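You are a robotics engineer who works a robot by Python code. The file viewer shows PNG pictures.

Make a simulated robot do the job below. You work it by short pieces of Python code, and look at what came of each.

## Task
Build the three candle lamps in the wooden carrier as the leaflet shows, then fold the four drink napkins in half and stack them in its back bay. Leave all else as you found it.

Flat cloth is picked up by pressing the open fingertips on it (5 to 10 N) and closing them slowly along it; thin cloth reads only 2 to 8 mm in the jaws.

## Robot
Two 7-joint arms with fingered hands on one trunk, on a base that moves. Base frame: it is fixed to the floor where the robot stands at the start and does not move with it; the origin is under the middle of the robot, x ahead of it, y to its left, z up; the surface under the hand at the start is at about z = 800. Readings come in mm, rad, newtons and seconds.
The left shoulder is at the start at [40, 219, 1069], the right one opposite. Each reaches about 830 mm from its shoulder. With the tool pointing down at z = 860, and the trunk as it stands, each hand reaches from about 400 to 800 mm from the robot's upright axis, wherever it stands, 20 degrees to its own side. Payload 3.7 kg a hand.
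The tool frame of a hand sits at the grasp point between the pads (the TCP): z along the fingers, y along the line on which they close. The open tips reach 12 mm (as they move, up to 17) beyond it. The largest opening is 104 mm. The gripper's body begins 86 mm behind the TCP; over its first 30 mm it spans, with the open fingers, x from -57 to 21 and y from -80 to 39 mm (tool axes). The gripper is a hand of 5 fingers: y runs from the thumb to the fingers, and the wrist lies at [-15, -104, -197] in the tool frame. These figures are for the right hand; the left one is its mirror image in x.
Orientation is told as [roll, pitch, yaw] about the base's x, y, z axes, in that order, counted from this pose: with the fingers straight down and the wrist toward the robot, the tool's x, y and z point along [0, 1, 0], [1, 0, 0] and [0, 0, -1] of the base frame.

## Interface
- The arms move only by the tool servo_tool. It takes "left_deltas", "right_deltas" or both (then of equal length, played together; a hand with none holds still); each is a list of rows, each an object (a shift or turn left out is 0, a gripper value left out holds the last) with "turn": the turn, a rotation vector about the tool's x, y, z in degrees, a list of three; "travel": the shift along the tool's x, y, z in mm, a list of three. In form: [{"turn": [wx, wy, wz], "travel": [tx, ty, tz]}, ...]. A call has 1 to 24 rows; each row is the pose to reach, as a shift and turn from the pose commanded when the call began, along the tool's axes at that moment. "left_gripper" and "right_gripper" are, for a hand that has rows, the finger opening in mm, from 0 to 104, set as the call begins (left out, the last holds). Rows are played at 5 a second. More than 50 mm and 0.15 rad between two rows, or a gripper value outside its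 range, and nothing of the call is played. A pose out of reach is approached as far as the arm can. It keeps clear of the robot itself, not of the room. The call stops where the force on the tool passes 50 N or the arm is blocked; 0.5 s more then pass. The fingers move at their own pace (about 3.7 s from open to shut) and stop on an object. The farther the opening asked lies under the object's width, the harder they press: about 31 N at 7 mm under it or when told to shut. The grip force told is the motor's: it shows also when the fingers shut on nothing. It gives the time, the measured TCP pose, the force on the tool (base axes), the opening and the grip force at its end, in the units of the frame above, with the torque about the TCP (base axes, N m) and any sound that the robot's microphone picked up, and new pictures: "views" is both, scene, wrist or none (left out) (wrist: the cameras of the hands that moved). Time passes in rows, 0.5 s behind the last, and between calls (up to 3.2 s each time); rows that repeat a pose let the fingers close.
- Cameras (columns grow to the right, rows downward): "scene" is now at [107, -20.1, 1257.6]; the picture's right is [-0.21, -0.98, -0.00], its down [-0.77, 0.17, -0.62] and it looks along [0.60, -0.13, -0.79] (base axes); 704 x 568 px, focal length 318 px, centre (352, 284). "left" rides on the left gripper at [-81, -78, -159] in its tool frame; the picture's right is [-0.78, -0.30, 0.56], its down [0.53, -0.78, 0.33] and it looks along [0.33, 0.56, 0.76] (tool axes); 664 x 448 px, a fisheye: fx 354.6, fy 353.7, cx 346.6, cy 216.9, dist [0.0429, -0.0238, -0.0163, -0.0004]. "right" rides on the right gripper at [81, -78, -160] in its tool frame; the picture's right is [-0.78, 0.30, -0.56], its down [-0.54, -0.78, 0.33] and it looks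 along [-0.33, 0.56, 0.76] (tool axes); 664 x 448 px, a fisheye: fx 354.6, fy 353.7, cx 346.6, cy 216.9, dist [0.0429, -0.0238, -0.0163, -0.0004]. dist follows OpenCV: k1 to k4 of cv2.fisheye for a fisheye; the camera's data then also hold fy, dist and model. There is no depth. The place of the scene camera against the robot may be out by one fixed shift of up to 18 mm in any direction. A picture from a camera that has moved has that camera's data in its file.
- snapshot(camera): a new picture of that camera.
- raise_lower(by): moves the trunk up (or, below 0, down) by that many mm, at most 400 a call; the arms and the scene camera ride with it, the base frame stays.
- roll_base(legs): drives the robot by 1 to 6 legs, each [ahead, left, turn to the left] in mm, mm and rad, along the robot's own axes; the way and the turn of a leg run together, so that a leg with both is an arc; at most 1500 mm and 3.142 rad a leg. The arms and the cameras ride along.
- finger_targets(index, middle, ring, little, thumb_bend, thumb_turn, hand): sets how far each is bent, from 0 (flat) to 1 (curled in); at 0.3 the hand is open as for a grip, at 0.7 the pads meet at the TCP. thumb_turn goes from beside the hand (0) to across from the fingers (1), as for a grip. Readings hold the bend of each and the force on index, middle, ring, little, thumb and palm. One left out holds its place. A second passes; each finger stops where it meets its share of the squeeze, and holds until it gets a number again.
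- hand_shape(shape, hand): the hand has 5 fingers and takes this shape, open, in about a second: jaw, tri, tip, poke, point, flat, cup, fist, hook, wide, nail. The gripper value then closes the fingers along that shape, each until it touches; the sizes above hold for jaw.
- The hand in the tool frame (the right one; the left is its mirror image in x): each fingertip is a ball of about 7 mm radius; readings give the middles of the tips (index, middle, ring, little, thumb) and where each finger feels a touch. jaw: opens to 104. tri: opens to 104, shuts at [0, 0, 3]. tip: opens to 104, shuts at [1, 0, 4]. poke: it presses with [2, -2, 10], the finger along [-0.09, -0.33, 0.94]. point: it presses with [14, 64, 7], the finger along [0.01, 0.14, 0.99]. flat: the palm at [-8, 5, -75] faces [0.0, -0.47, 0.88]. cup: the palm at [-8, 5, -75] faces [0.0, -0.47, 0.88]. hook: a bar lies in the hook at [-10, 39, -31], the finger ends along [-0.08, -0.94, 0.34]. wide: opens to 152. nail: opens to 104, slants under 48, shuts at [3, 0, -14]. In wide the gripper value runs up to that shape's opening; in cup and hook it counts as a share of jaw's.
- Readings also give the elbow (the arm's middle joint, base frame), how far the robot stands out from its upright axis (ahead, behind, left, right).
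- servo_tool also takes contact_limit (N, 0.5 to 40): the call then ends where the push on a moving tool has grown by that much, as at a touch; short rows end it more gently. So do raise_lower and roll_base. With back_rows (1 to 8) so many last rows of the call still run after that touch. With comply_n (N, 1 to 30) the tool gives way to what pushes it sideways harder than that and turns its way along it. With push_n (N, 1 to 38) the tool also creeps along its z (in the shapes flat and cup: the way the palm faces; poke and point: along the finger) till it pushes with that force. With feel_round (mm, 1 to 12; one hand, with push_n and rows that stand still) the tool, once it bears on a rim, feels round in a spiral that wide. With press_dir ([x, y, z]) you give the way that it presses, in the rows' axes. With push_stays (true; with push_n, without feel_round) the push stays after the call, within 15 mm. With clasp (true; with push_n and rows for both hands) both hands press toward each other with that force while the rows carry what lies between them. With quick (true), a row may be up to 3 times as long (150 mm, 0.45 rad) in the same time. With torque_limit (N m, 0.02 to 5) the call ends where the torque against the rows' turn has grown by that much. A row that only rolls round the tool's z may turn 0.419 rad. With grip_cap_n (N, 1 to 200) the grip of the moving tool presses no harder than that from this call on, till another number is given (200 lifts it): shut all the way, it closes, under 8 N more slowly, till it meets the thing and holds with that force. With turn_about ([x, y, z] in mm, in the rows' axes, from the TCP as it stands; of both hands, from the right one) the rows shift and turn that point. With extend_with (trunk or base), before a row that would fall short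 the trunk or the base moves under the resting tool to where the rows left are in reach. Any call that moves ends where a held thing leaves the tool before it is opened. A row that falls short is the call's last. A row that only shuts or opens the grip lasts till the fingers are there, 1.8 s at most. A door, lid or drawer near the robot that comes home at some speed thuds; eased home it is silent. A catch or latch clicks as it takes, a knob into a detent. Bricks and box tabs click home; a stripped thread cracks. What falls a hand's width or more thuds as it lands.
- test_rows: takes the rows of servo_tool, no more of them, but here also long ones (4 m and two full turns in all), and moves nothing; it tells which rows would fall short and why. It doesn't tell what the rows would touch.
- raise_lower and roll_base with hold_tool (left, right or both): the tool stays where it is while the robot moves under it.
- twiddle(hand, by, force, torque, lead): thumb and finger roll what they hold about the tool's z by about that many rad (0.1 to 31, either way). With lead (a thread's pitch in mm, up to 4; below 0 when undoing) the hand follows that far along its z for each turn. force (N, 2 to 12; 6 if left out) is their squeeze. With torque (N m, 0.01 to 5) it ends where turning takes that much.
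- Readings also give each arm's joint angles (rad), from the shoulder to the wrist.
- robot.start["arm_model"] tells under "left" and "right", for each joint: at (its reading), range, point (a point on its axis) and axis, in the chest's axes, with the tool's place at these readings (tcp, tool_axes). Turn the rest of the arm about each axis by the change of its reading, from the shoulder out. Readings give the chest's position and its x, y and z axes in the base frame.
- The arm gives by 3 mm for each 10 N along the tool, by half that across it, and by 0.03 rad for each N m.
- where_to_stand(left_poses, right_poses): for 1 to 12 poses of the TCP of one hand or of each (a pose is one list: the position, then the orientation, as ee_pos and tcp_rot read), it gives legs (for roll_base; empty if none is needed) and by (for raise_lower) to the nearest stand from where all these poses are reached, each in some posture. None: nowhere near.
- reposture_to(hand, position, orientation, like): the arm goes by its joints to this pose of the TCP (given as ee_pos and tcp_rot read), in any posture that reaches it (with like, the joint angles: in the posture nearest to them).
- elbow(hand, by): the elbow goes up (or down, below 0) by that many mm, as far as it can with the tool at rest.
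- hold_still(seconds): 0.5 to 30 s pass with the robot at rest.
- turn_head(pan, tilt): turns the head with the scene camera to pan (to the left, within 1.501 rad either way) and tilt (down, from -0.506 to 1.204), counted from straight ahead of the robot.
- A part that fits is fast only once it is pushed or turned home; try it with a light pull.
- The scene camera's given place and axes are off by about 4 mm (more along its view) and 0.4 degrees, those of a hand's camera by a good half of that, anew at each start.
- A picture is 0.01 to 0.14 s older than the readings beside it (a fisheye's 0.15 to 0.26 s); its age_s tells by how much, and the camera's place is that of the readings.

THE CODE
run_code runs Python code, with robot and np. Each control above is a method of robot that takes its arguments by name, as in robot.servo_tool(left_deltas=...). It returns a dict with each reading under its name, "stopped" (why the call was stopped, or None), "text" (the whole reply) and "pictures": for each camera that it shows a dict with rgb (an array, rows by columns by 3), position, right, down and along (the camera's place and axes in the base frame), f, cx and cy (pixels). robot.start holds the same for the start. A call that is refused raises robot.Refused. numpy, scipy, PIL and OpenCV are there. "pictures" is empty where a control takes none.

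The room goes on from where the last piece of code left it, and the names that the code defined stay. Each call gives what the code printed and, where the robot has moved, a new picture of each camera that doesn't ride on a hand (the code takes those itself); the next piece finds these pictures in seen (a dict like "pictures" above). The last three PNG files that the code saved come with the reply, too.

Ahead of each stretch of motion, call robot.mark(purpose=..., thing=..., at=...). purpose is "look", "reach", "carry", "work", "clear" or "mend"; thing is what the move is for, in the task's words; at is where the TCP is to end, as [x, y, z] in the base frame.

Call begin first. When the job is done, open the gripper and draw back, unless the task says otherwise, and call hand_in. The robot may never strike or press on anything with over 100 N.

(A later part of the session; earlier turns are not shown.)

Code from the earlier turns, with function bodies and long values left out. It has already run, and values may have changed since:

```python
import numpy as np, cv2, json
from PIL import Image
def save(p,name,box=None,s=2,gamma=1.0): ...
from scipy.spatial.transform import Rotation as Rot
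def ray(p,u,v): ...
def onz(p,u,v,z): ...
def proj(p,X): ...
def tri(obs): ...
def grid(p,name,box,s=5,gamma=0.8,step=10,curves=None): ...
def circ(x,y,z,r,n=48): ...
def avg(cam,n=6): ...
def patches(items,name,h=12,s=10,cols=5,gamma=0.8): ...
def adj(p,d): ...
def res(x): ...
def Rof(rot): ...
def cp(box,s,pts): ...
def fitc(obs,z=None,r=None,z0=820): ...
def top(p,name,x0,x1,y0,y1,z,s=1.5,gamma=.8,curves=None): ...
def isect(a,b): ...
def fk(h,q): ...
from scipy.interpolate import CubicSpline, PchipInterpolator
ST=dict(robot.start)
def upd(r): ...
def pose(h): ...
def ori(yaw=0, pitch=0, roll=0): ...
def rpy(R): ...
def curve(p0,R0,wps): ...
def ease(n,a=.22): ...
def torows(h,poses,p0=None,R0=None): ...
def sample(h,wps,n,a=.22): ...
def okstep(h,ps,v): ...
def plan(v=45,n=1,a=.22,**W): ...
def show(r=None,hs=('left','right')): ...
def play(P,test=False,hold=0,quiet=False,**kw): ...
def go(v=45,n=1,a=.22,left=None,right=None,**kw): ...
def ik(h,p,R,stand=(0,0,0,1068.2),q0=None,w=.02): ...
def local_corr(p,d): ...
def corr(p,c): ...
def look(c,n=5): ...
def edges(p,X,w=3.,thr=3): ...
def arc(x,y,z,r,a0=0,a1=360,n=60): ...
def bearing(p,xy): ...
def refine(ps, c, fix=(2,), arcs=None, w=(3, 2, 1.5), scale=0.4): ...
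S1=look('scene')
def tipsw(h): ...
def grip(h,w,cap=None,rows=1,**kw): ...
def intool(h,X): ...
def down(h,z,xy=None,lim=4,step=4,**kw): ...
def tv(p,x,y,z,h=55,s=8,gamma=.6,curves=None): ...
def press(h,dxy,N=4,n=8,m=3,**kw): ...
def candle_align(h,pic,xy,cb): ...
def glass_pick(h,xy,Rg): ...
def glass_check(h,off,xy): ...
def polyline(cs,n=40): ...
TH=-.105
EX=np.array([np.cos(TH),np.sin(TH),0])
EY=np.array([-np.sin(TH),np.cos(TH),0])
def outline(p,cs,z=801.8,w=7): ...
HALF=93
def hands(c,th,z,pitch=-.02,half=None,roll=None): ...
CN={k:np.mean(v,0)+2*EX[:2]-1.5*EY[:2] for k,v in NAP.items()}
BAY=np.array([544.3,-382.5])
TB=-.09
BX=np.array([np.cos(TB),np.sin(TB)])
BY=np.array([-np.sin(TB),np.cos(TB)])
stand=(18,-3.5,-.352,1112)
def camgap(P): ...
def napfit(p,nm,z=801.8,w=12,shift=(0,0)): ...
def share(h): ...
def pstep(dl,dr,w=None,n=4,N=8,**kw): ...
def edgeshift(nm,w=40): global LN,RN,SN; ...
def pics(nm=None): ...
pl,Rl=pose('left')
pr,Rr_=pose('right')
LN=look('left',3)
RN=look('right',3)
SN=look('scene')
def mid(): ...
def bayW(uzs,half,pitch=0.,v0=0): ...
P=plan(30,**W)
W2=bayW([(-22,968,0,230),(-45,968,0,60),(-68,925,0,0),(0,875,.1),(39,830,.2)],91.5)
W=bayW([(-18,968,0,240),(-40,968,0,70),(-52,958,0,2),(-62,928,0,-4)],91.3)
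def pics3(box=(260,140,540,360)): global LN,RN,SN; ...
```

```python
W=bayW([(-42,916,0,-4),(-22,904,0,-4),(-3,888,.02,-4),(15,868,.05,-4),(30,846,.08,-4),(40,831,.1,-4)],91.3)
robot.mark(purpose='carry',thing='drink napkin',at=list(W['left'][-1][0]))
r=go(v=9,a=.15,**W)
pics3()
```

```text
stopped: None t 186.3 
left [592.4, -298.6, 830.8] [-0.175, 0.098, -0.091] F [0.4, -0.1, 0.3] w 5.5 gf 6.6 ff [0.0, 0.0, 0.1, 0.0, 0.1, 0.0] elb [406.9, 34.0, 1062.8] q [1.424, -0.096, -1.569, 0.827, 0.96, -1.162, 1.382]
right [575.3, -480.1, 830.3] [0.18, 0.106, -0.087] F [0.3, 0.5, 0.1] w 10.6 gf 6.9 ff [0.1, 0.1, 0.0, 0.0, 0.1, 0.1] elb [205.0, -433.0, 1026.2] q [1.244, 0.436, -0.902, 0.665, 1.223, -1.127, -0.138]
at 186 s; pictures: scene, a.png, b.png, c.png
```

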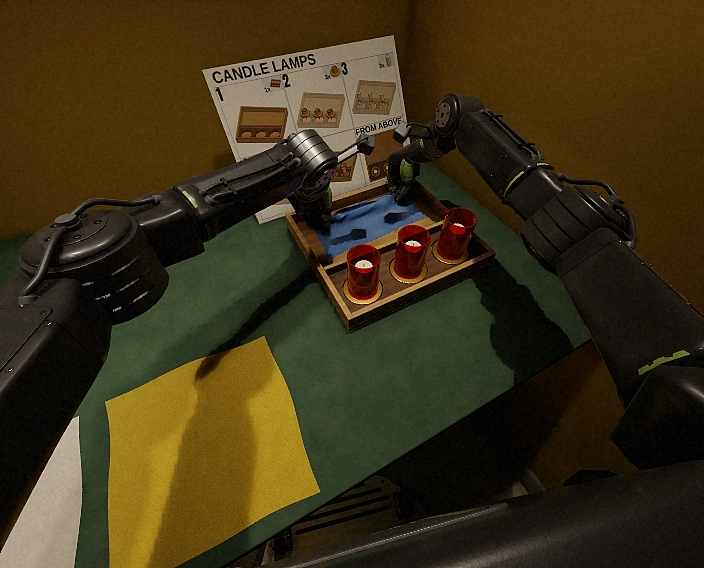

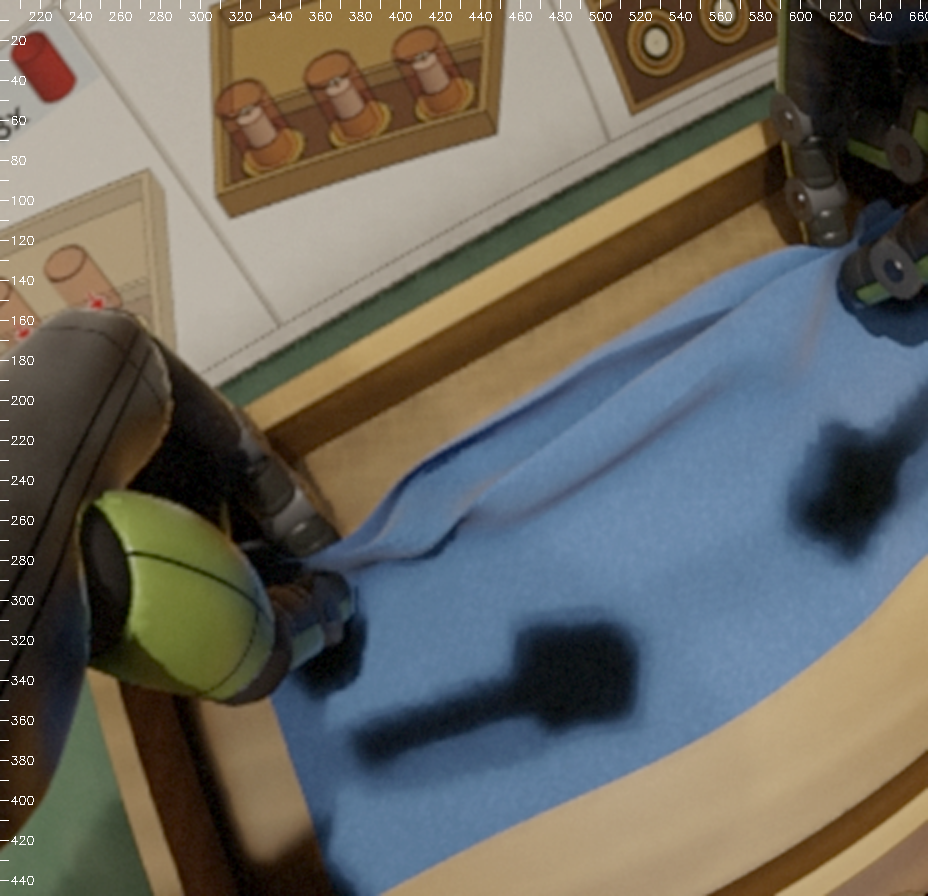

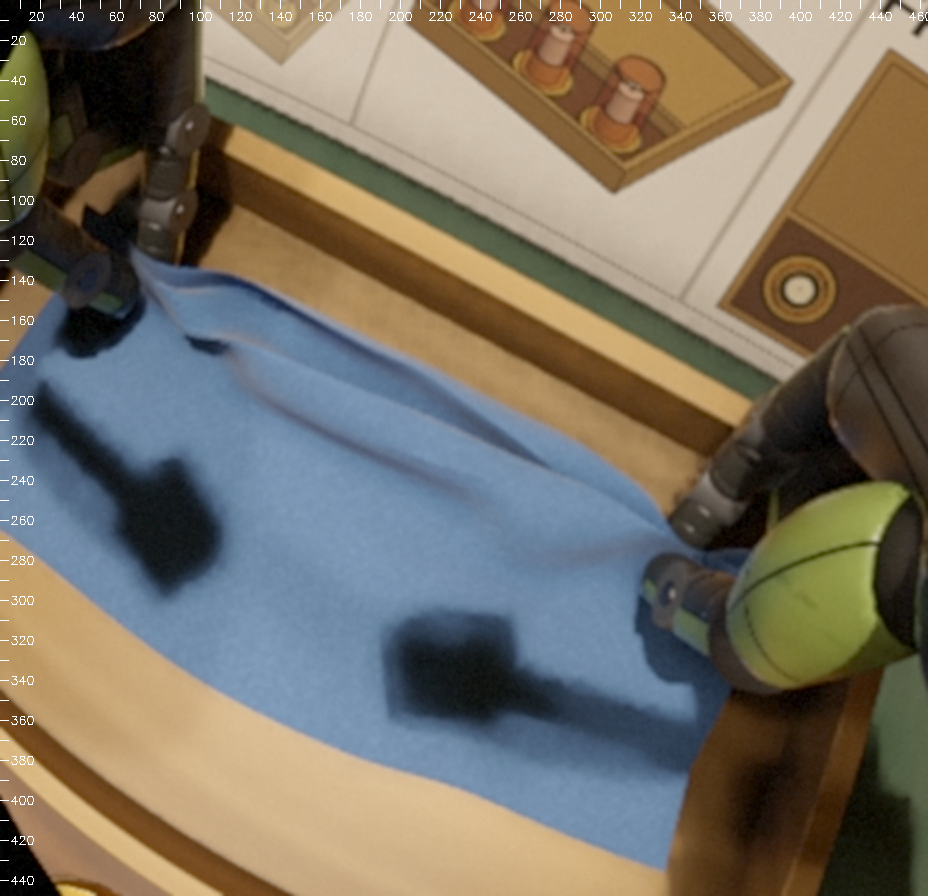

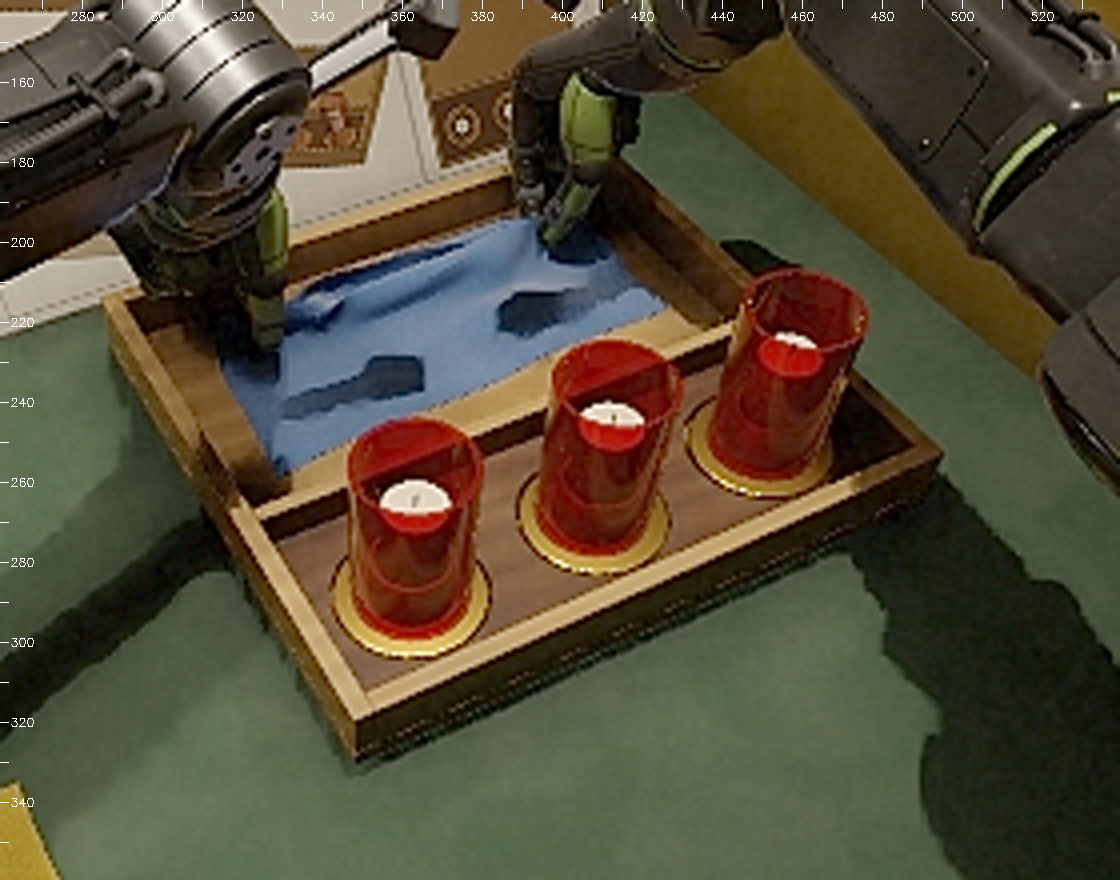

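```python
robot.mark(purpose='clear',thing='drink napkin',at=[612,-300,880])
r=grip(['left','right'],26)
LN=look('left',3); RN=look('right',3); La,Ra=LN,RN
W=bayW([(48,836,.1,-4),(57,850,.08,-4),(55,885,.04,-4)],91.3)
r=go(v=12,**W)
pics3()
Image.fromarray(np.hstack([(255*(La['rgb'][60:420,300:]/255.)**.65).astype(np.uint8),(255*(Ra['rgb'][60:420,:380]/255.)**.65).astype(np.uint8)])).resize((1488,720)).save('d.png')
grid(LN,'a.png',(200,0,664,448),2,gamma=.65); grid(SN,'c.png',(260,140,540,360),4,gamma=.65)
```

```text
stopped: None t 187.6 
left [592.0, -298.9, 831.1] [-0.175, 0.098, -0.091] F [0.2, -0.1, 0.5] w 27.9 gf 0.0 ff [0.0, 0.1, 0.0, 0.0, 0.0, 0.0] elb [406.9, 34.0, 1062.8] q [1.424, -0.096, -1.569, 0.827, 0.96, -1.162, 1.382]
right [574.7, -480.8, 830.5] [0.178, 0.107, -0.089] F [-1.4, 0.5, 0.1] w 25.3 gf 0.1 ff [2.0, 0.0, 0.0, 0.0, 0.0, 0.0] elb [205.0, -433.0, 1026.2] q [1.243, 0.438, -0.902, 0.668, 1.223, -1.126, -0.138]
stopped: None t 189.6 
left [608.1, -300.8, 885.3] [-0.18, 0.044, -0.091] F [-0.2, -0.2, -0.1] w 29.5 gf 0.1 ff [0.0, 0.0, 0.0, 0.1, 0.0, 0.0] elb [411.2, 35.0, 1091.9] q [1.518, -0.087, -1.562, 0.838, 0.99, -1.196, 1.363]
right [591.7, -482.9, 884.5] [0.183, 0.035, -0.087] F [0.2, -0.2, -0.2] w 23.3 gf 0.1 ff [0.0, 0.0, 0.0, 0.0, 0.0, 0.0] elb [209.1, -436.0, 1045.9] q [1.314, 0.44, -0.871, 0.686, 1.218, -1.15, -0.127]
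at 190 s; pictures: scene, d.png, a.png, c.png
```

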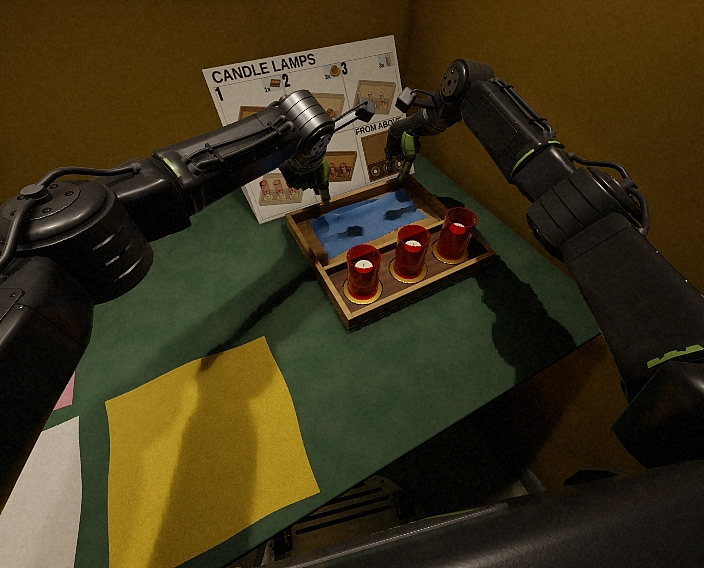

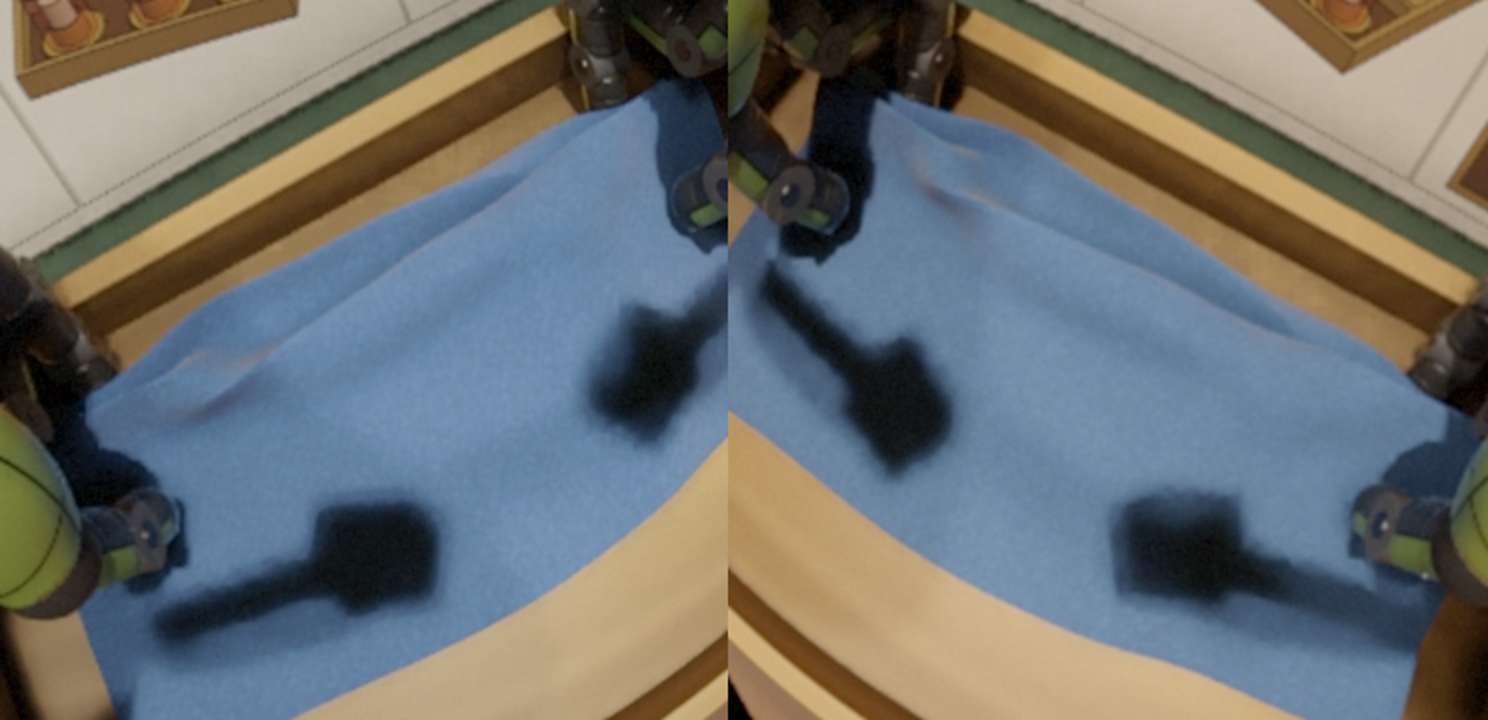

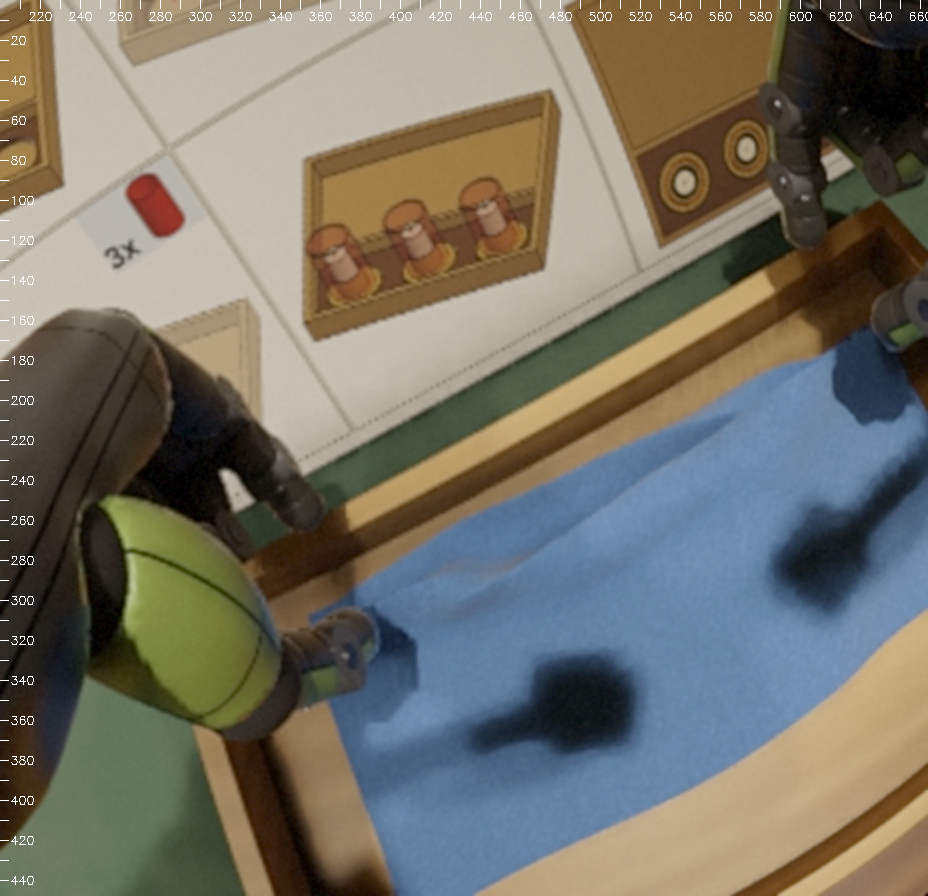

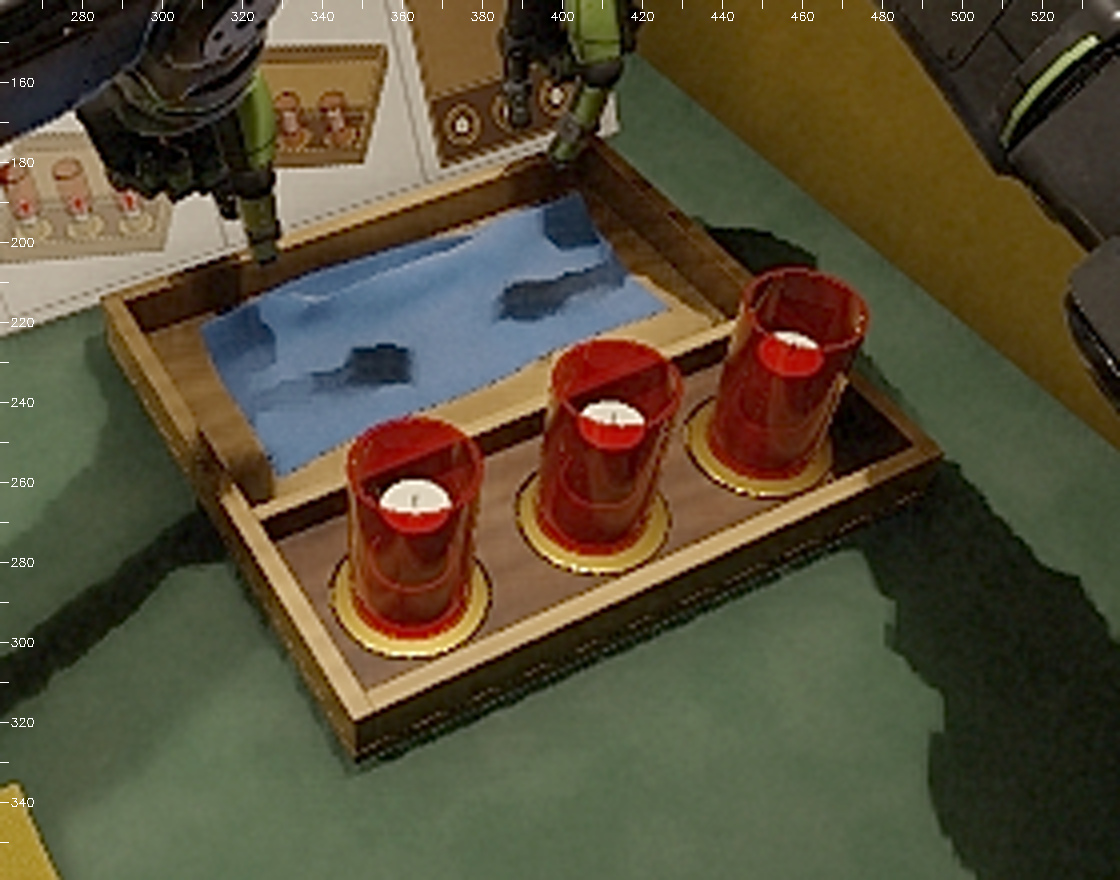

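```python
def bayview(p,z,s=3.4,hu=100,hv=165):
    us=np.arange(hu,-hu,-1/s); vs=np.arange(hv,-hv,-1/s); U,V=np.meshgrid(us,vs,indexing='ij')
    X=BAY+U.reshape(-1,1)*BX+V.reshape(-1,1)*BY
    uv=proj(p,np.c_[X,np.full(len(X),z)]).astype(np.float32).reshape(*U.shape,2)
    return cv2.remap(np.asarray(p['rgb']).astype(np.uint8),uv[...,0],uv[...,1],cv2.INTER_CUBIC)
def ticks(im,s=3.4,hu=100,hv=165):
    im=im.copy()
    for u in range(-80,81,20):
        r_=int((hu-u)*s); cv2.line(im,(0,r_),(14,r_),(255,255,255),1); cv2.line(im,(im.shape[1]-14,r_),(im.shape[1],r_),(255,255,255),1); cv2.putText(im,str(u),(16,r_+4),0,.4,(255,255,255))
    for v in range(-150,151,25):
        c=int((hv-v)*s); cv2.line(im,(c,0),(c,10),(255,255,255),1); cv2.putText(im,str(v),(c-12,22),0,.4,(255,255,255))
    return im
def g_(im,g=.7): return (255*(im/255.)**g).astype(np.uint8)
def enh(im,k=14):
    y=np.log(im.astype(np.float32).mean(2)+2); d=cv2.GaussianBlur(y,(0,0),2.5)-cv2.GaussianBlur(y,(0,0),16)
    return np.repeat((128+d*k*128).clip(0,255).astype(np.uint8)[...,None],3,2)
L8=look('left',12); R8=look('right',12); S8=look('scene',12)
a,b,c=bayview(L8,817),bayview(R8,817),bayview(S8,817)
Image.fromarray(np.vstack([ticks(g_(a)),ticks(enh(a))])).save('a.png'); Image.fromarray(np.vstack([ticks(g_(b)),ticks(enh(b))])).save('b.png'); Image.fromarray(np.vstack([ticks(g_(c)),ticks(enh(c,8))])).save('c.png')
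```

```text
at 190 s; pictures: a.png, b.png, c.png
```

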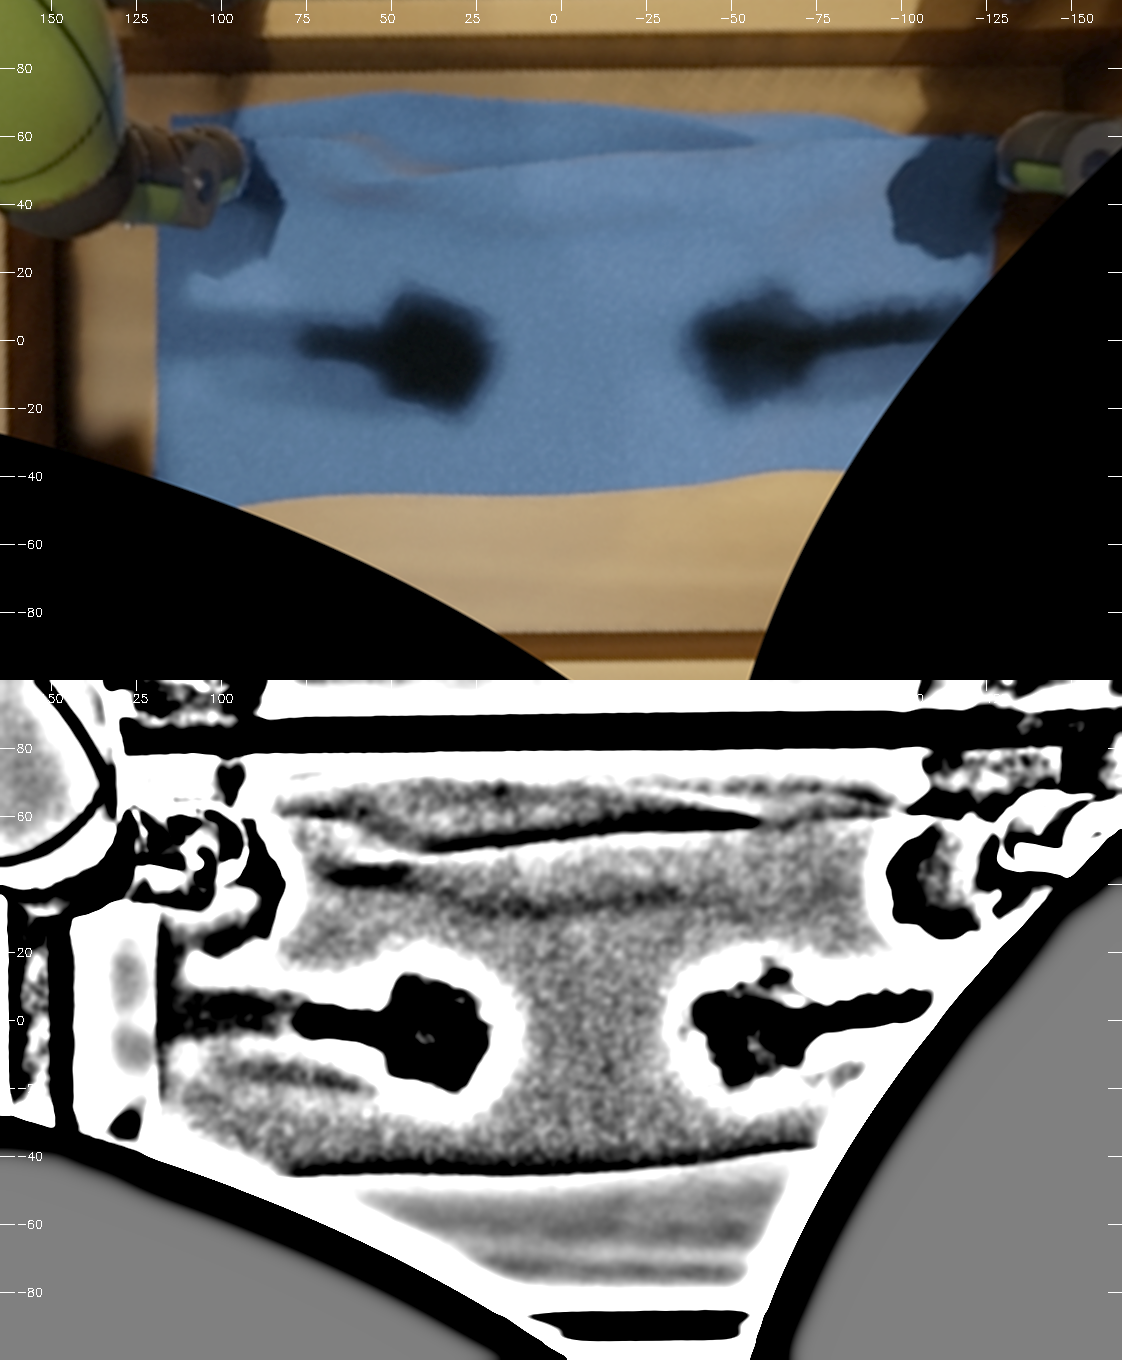

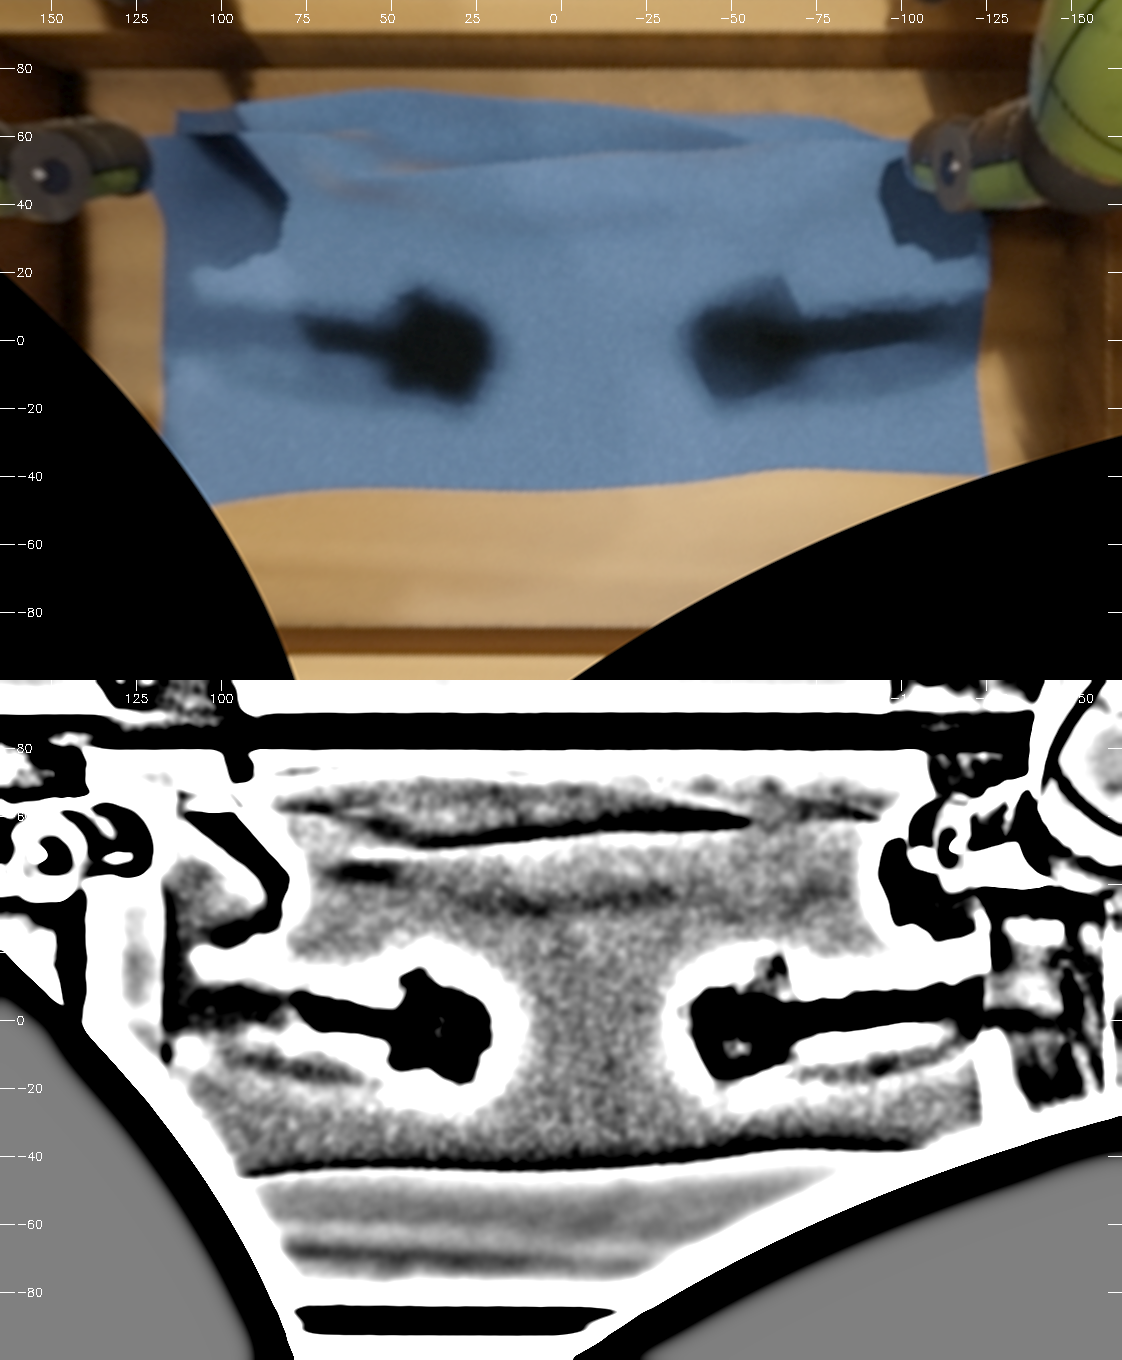

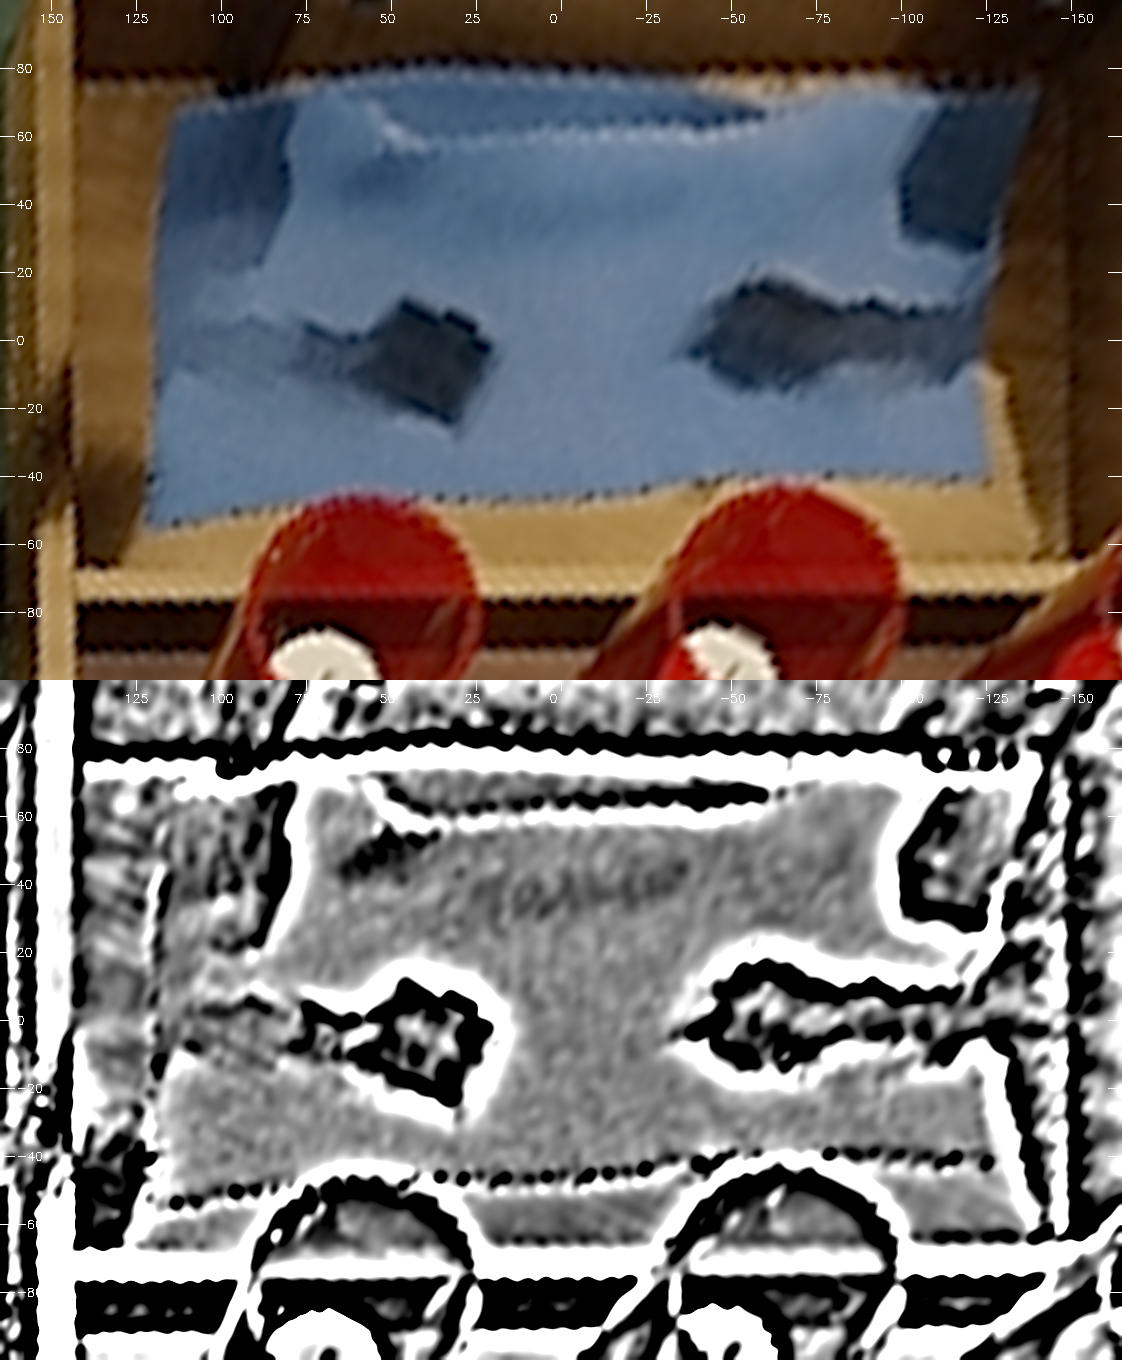

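```python
def camat(h,pos,rot):
    cur=LN if h=='left' else RN; p0,R0=pose(h); R1_=Rof(rot); q={k:v for k,v in cur.items() if k not in('rgb','_g')}; Q=R1_@R0.T
    q['position']=np.array(pos)+Q@(np.array(cur['position'])-p0)
    for k in('right','down','along'): q[k]=Q@cur[k]
    return q
cl=camat('left',[593.1,125,813.3],[-.185,-.009,-.112]); cr=camat('right',[574.9,-54.2,813.7],[.187,.003,-.105])
m=np.array([584,35.4,802.5])
def loc(X): return ((X-m)@EX).round(1),((X-m)@EY).round(1)
print('far-left',loc(onz(cr,122,49,802.5)),'far-right',loc(onz(cl,574,46,802.5)),'near-right',loc(onz(cr,346,417,802.5)),'near-left',loc(onz(S1,105,364,802.5)))
print('far mid',[loc(onz(cr,u,v,802.5)) for u,v in[(160,62),(240,92),(300,130),(380,188)]],'near',[loc(onz(cr,u,v,802.5)) for u,v in[(5,275),(120,355),(220,392)]],[loc(onz(cl,u,v,802.5)) for u,v in[(420,437),(520,390)]])
for nm,o in dict(foldL_top=[(L8,*proj(L8,[*(BAY+60*BX+120*BY),817])[0])],).items(): pass
def bp(p,u,v,z=817): return (p,*proj(p,[*(BAY+u*BX+v*BY),z])[0])
def tb(obs):
    X,res=tri(obs); return ((X[:2]-BAY)@BX).round(1),((X[:2]-BAY)@BY).round(1),X[2],res
print('near right',tb([bp(R8,-39.5,-125.5),bp(S8,-42,-124)]),'fold left low',tb([bp(R8,67.5,113),bp(L8,66,114.5)]),'fold right',tb([bp(L8,60,-127),bp(S8,73,-140)]),'ridge',tb([bp(L8,56,-55),bp(R8,56,-55),bp(S8,66,-62)]))
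```

```text
far-left (np.float64(85.8), np.float64(121.2)) far-right (np.float64(86.3), np.float64(-125.5)) near-right (np.float64(-65.4), np.float64(-120.4)) near-left (np.float64(-83.3), np.float64(120.8))
far mid [(np.float64(90.4), np.float64(86.8)), (np.float64(99.3), np.float64(22.3)), (np.float64(94.0), np.float64(-28.9)), (np.float64(82.9), np.float64(-96.9))] near [(np.float64(-84.6), np.float64(75.9)), (np.float64(-82.9), np.float64(-3.3)), (np.float64(-76.6), np.float64(-54.5))] [(np.float64(-88.5), np.float64(89.5)), (np.float64(-86.6), np.float64(36.2))]
near right (np.float64(-39.7), np.float64(-126.3), np.float64(814.4), array([0.1, 0.1])) fold left low (np.float64(68.4), np.float64(116.2), np.float64(812.0), array([0.7, 0.7])) fold right (np.float64(55.3), np.float64(-122.0), np.float64(831.5), array([4., 4.])) ridge (np.float64(53.2), np.float64(-53.2), np.float64(827.6), array([2.1, 1.4, 1. ]))
at 190 s; pictures: none, as the robot has not moved
```

```python
def cur(): return np.array(ST['robot x, y, heading'],float)
def Rz(a): return Rot.from_euler('z',a).as_matrix()
def xfer(pR,S2,S1):
    # pose that, ridden from stand S1 to stand S2, becomes pR
    Q=Rz(S1[2]-S2[2]); return (np.r_[S1[:2],0]+Q@(pR[0]-np.r_[S2[:2],0]),Q@pR[1])
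def leg(S2):
    S1=cur(); d=Rz(-S1[2])[:2,:2]@(np.array(S2[:2])-S1[:2]); t=S2[2]-S1[2]
    w=Rz(-t/2)[:2,:2]@d/np.sinc(t/2/np.pi); return [float(w[0]),float(w[1]),float(t)]
SA=np.array([21.,-3.5,-.352]); SY=np.array([-100.,20,-.105]); SP=np.array([15.,60,.18]); SW=np.array([-65.,110,.15])
for nm,S_ in(('yel',SY),('pink',SP),('white',SW)):
    for z in(814,960):
        H=hands(CN[nm],TH,z,0)
        for h in H: print(nm,z,h,ik(h,*H[h],(S_[0]-3,S_[1],S_[2],1110),q0=dict(left=[1.4,1.1,-1.6,1.9,.9,-1,1.3],right=[1.1,.4,-1.1,1.6,.7,-1.2,.9])[h]))
def toward(nm,S2,z=880,via=None):
    H=hands(CN[nm],TH,z,.005); H={h:xfer(H[h],S2,cur()) for h in H}
    W=bayW(via or [(35,925,0,10),(10,945,0,170)],HALF)
    for h in W: W[h].append(H[h])
    return W
W=toward('yel',SY); print(W['left'][-1][0],W['right'][-1][0],leg(SY))
P=plan(45,**W); print(camgap(P)); t=play(P,test=True)
```

```text
yel 814 left {'err': 0.0, 'q': array([ 1.26,  1.09, -1.65,  2.31,  0.59, -1.11,  1.52]), 'elbow': array([ 145.,  490., 1059.]), 'wrist': array([ 223.,  212., 1005.])}
yel 814 right {'err': 0.0, 'q': array([ 0.83,  0.45, -1.2 ,  2.16,  0.37, -1.65,  1.41]), 'elbow': array([ 124., -344.,  918.]), 'wrist': array([ 193.,  -73., 1005.])}
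yel 960 left {'err': 0.0, 'q': array([ 1.64,  1.12, -1.48,  2.38,  1.13, -1.32,  1.38]), 'elbow': array([ 146.,  494., 1123.]), 'wrist': array([ 223.,  212., 1151.])}
yel 960 right {'err': 0.0, 'q': array([ 1.19,  0.37, -1.04,  2.22,  0.79, -1.92,  1.48]), 'elbow': array([ 188., -330., 1010.]), 'wrist': array([ 193.,  -73., 1151.])}
pink 814 left {'err': 0.0, 'q': array([ 1.26,  0.65, -1.32,  1.02,  1.47, -0.83,  0.06]), 'elbow': array([ 232.,  502., 1034.]), 'wrist': array([ 522.,  473., 1005.])}
pink 814 right {'err': 0.0, 'q': array([ 1.11,  0.  , -1.18,  1.16,  0.41, -1.38,  1.39]), 'elbow': array([372., -78., 977.]), 'wrist': array([ 492.,  188., 1005.])}
pink 960 left {'err': 0.0, 'q': array([ 1.5 ,  0.68, -1.28,  1.08,  1.5 , -1.1 ,  0.14]), 'elbow': array([ 236.,  511., 1099.]), 'wrist': array([ 522.,  473., 1151.])}
pink 960 right {'err': 0.0, 'q': array([ 1.36, -0.01, -1.09,  1.22,  0.59, -1.61,  1.32]), 'elbow': array([ 396.,  -72., 1055.]), 'wrist': array([ 492.,  188., 1151.])}
white 814 left {'err': 0.0, 'q': array([ 1.35,  1.27, -1.68,  2.  ,  1.1 , -0.69,  0.73]), 'elbow': array([   6.,  643., 1083.]), 'wrist': array([ 247.,  496., 1005.])}
white 814 right {'err': 0.0, 'q': array([ 0.86,  0.06, -1.28,  1.89,  0.21, -1.89,  1.65]), 'elbow': array([248., -64., 908.]), 'wrist': array([ 217.,  211., 1005.])}
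white 960 left {'err': 0.0, 'q': array([ 1.57,  1.3 , -1.43,  2.06,  1.44, -1.06,  0.61]), 'elbow': array([  -2.,  646., 1113.]), 'wrist': array([ 247.,  496., 1151.])}
white 960 right {'err': 0.0, 'q': array([ 1.45,  0.07, -1.34,  1.94,  0.85, -1.96,  1.95]), 'elbow': array([ 319.,  -54., 1079.]), 'wrist': array([ 217.,  211., 1151.])}
[462.36  20.42 880.  ] [ 398.24 -154.17  880.  ] [-123.78465124871363, -4.5989951392148, 0.247]
[82. 82. 80. 75. 69. 66. 67. 67. 69. 71. 74. 78. 81. 84.]
14 rows: every row is in reach
left fingertips at the last pose, as now bent (base frame): [[480.0, 13.0, 874.0], [464.0, 39.0, 923.0], [467.0, 56.0, 928.0], [470.0, 67.0, 932.0], [442.0, 28.0, 875.0]]
right fingertips at the last pose, as now bent (base frame): [[416.0, -159.0, 875.0], [388.0, -167.0, 925.0], [379.0, -183.0, 930.0], [373.0, -194.0, 935.0], [378.0, -146.0, 877.0]]
at 190 s; pictures: scene
```

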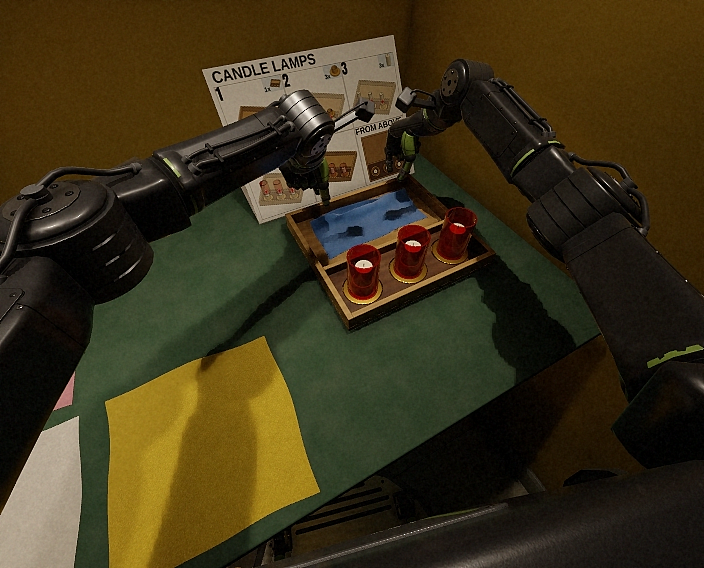

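```python
def pairplan(wps,v=45,a=.22,n=1):
    # wps: (x,y,z,theta,pitch,half); both hands move as one, any present offset fades out
    m,th,hf=mid(); pit=np.mean([ST['left_tcp_rot'][1],ST['right_tcp_rot'][1]])
    Q=np.array([[*m,th,pit,hf]]+[list(w) for w in wps],float)
    d=np.maximum(np.linalg.norm(np.diff(Q[:,:3],axis=0),axis=1),330*np.abs(np.diff(Q[:,3:5],axis=0)).max(1))+1e-3
    s=np.r_[0,np.cumsum(d)]; f=PchipInterpolator(s,Q); H0=hands(m[:2],th,m[2],pit,hf)
    for k in range(n,90):
        P=dict(left=[],right=[])
        for x in ease(k,a)*s[-1]:
            q=f(min(x,s[-1])); H=hands(q[:2],q[3],q[2],q[4],q[5]); w=max(0,1-x/min(s[-1],150))
            for h in P:
                p0,R0=pose(h); e=Rot.from_matrix(R0@H0[h][1].T).as_rotvec()
                P[h].append((H[h][0]+w*(p0-H0[h][0]),Rot.from_rotvec(w*e).as_matrix()@H[h][1]))
        if all(okstep(h,P[h],v) for h in P): return P
def bq(u,z,pitch=0.,v=0.,half=91.3): return (*(BAY+u*BX+v*BY),z,TB,pitch,half)
def ridden(c,z,th,S2,half=HALF,pitch=.005):
    S1=cur(); p=np.array(S1[:2])+Rz(S1[2]-S2[2])[:2,:2]@(np.array(c[:2])-S2[:2]); return (*p,z,th+S1[2]-S2[2],pitch,half)
SY=np.array([-105.,20,-.105])
e=ridden(CN['yel'],850,TH,SY); print(np.round(e,2))
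P=pairplan([bq(38,925,.02,20),bq(15,940,0,200),(e[0]+35,e[1]-5,915,-.28,0,HALF),e]); print(camgap(P))
t=play(P,test=True)
if 'fall short' not in t['text']:
    robot.mark(purpose='reach',thing='drink napkin',at=list(hands(CN['yel'],TH,815)['left'][0]))
    r=play(P,left_gripper=48,right_gripper=48)
    r=upd(robot.roll_base(legs=[leg(SY)])); print(r['stopped'],cur()); show()
    LN=look('left',4); RN=look('right',4)
    for n_,p_ in(('L',LN),('R',RN)): print(n_,napfit(p_,'yel'))
    print(mid(),CN['yel']); pics('yel')
```

```text
[435.15 -68.1  850.    -0.35   0.    93.  ]
[81. 81. 81. 81. 81. 80. 80. 80. 80. 81. 82. 83. 84. 84. 84. 84. 84.]
17 rows: every row is in reach
left fingertips at the last pose, as now bent (base frame): [[485.0, 12.0, 844.0], [469.0, 37.0, 893.0], [472.0, 55.0, 898.0], [475.0, 66.0, 902.0], [447.0, 26.0, 845.0]]
right fingertips at the last pose, as now bent (base frame): [[421.0, -161.0, 845.0], [393.0, -169.0, 895.0], [384.0, -185.0, 900.0], [378.0, -195.0, 905.0], [383.0, -147.0, 847.0]]
stopped: None t 194.0 
left [466.6, 20.4, 848.2] [-0.185, 0.0, -0.347] F [0.1, -0.3, 0.2] w 48.0 gf 0.0 ff [0.1, 0.0, 0.0, 0.0, 0.1, 0.0] elb [373.9, 394.0, 1077.8] q [1.393, 1.115, -1.649, 2.347, 0.73, -1.143, 1.487]
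right [402.3, -154.1, 850.6] [0.178, 0.005, -0.352] F [0.2, 0.4, -0.2] w 45.1 gf 0.0 ff [0.0, 0.0, 0.0, 0.0, 0.0, 0.0] elb [177.0, -425.0, 959.9] q [1.021, 0.452, -1.253, 2.185, 0.536, -1.693, 1.503]
None [-108.6   21.7   -0.1]
left [322.2, 152.4, 848.4] [-0.185, 0.0, -0.101] F [0.3, -0.1, 0.2] w 48.0 gf 0.0 ff [0.0, 0.0, 0.0, 0.0, 0.0, 0.0] elb [140.9, 492.0, 1078.1] q [1.395, 1.114, -1.649, 2.346, 0.731, -1.145, 1.487]
right [302.3, -32.6, 850.1] [0.178, 0.005, -0.105] F [0.4, 0.3, 0.1] w 45.1 gf 0.0 ff [0.0, 0.0, 0.1, 0.1, 0.0, 0.0] elb [149.1, -350.0, 958.9] q [1.019, 0.454, -1.253, 2.183, 0.536, -1.689, 1.501]
L {'far': (5.1, 59, -3), 'near': (4.4, 21, -1), 'right': (3.4, 19, 70), 'left': (4.6, 25, -15)}
R {'far': (2.1, 59, 2), 'near': (4.8, 29, 17), 'right': (4.4, 19, 2), 'left': (3.6, 30, 38)}
(array([312.25,  59.9 , 849.25]), np.float64(-0.1071555439911435), np.float64(93.03360951828108)) [312.08  58.55]
at 196 s; pictures: scene, a.png, b.png
```

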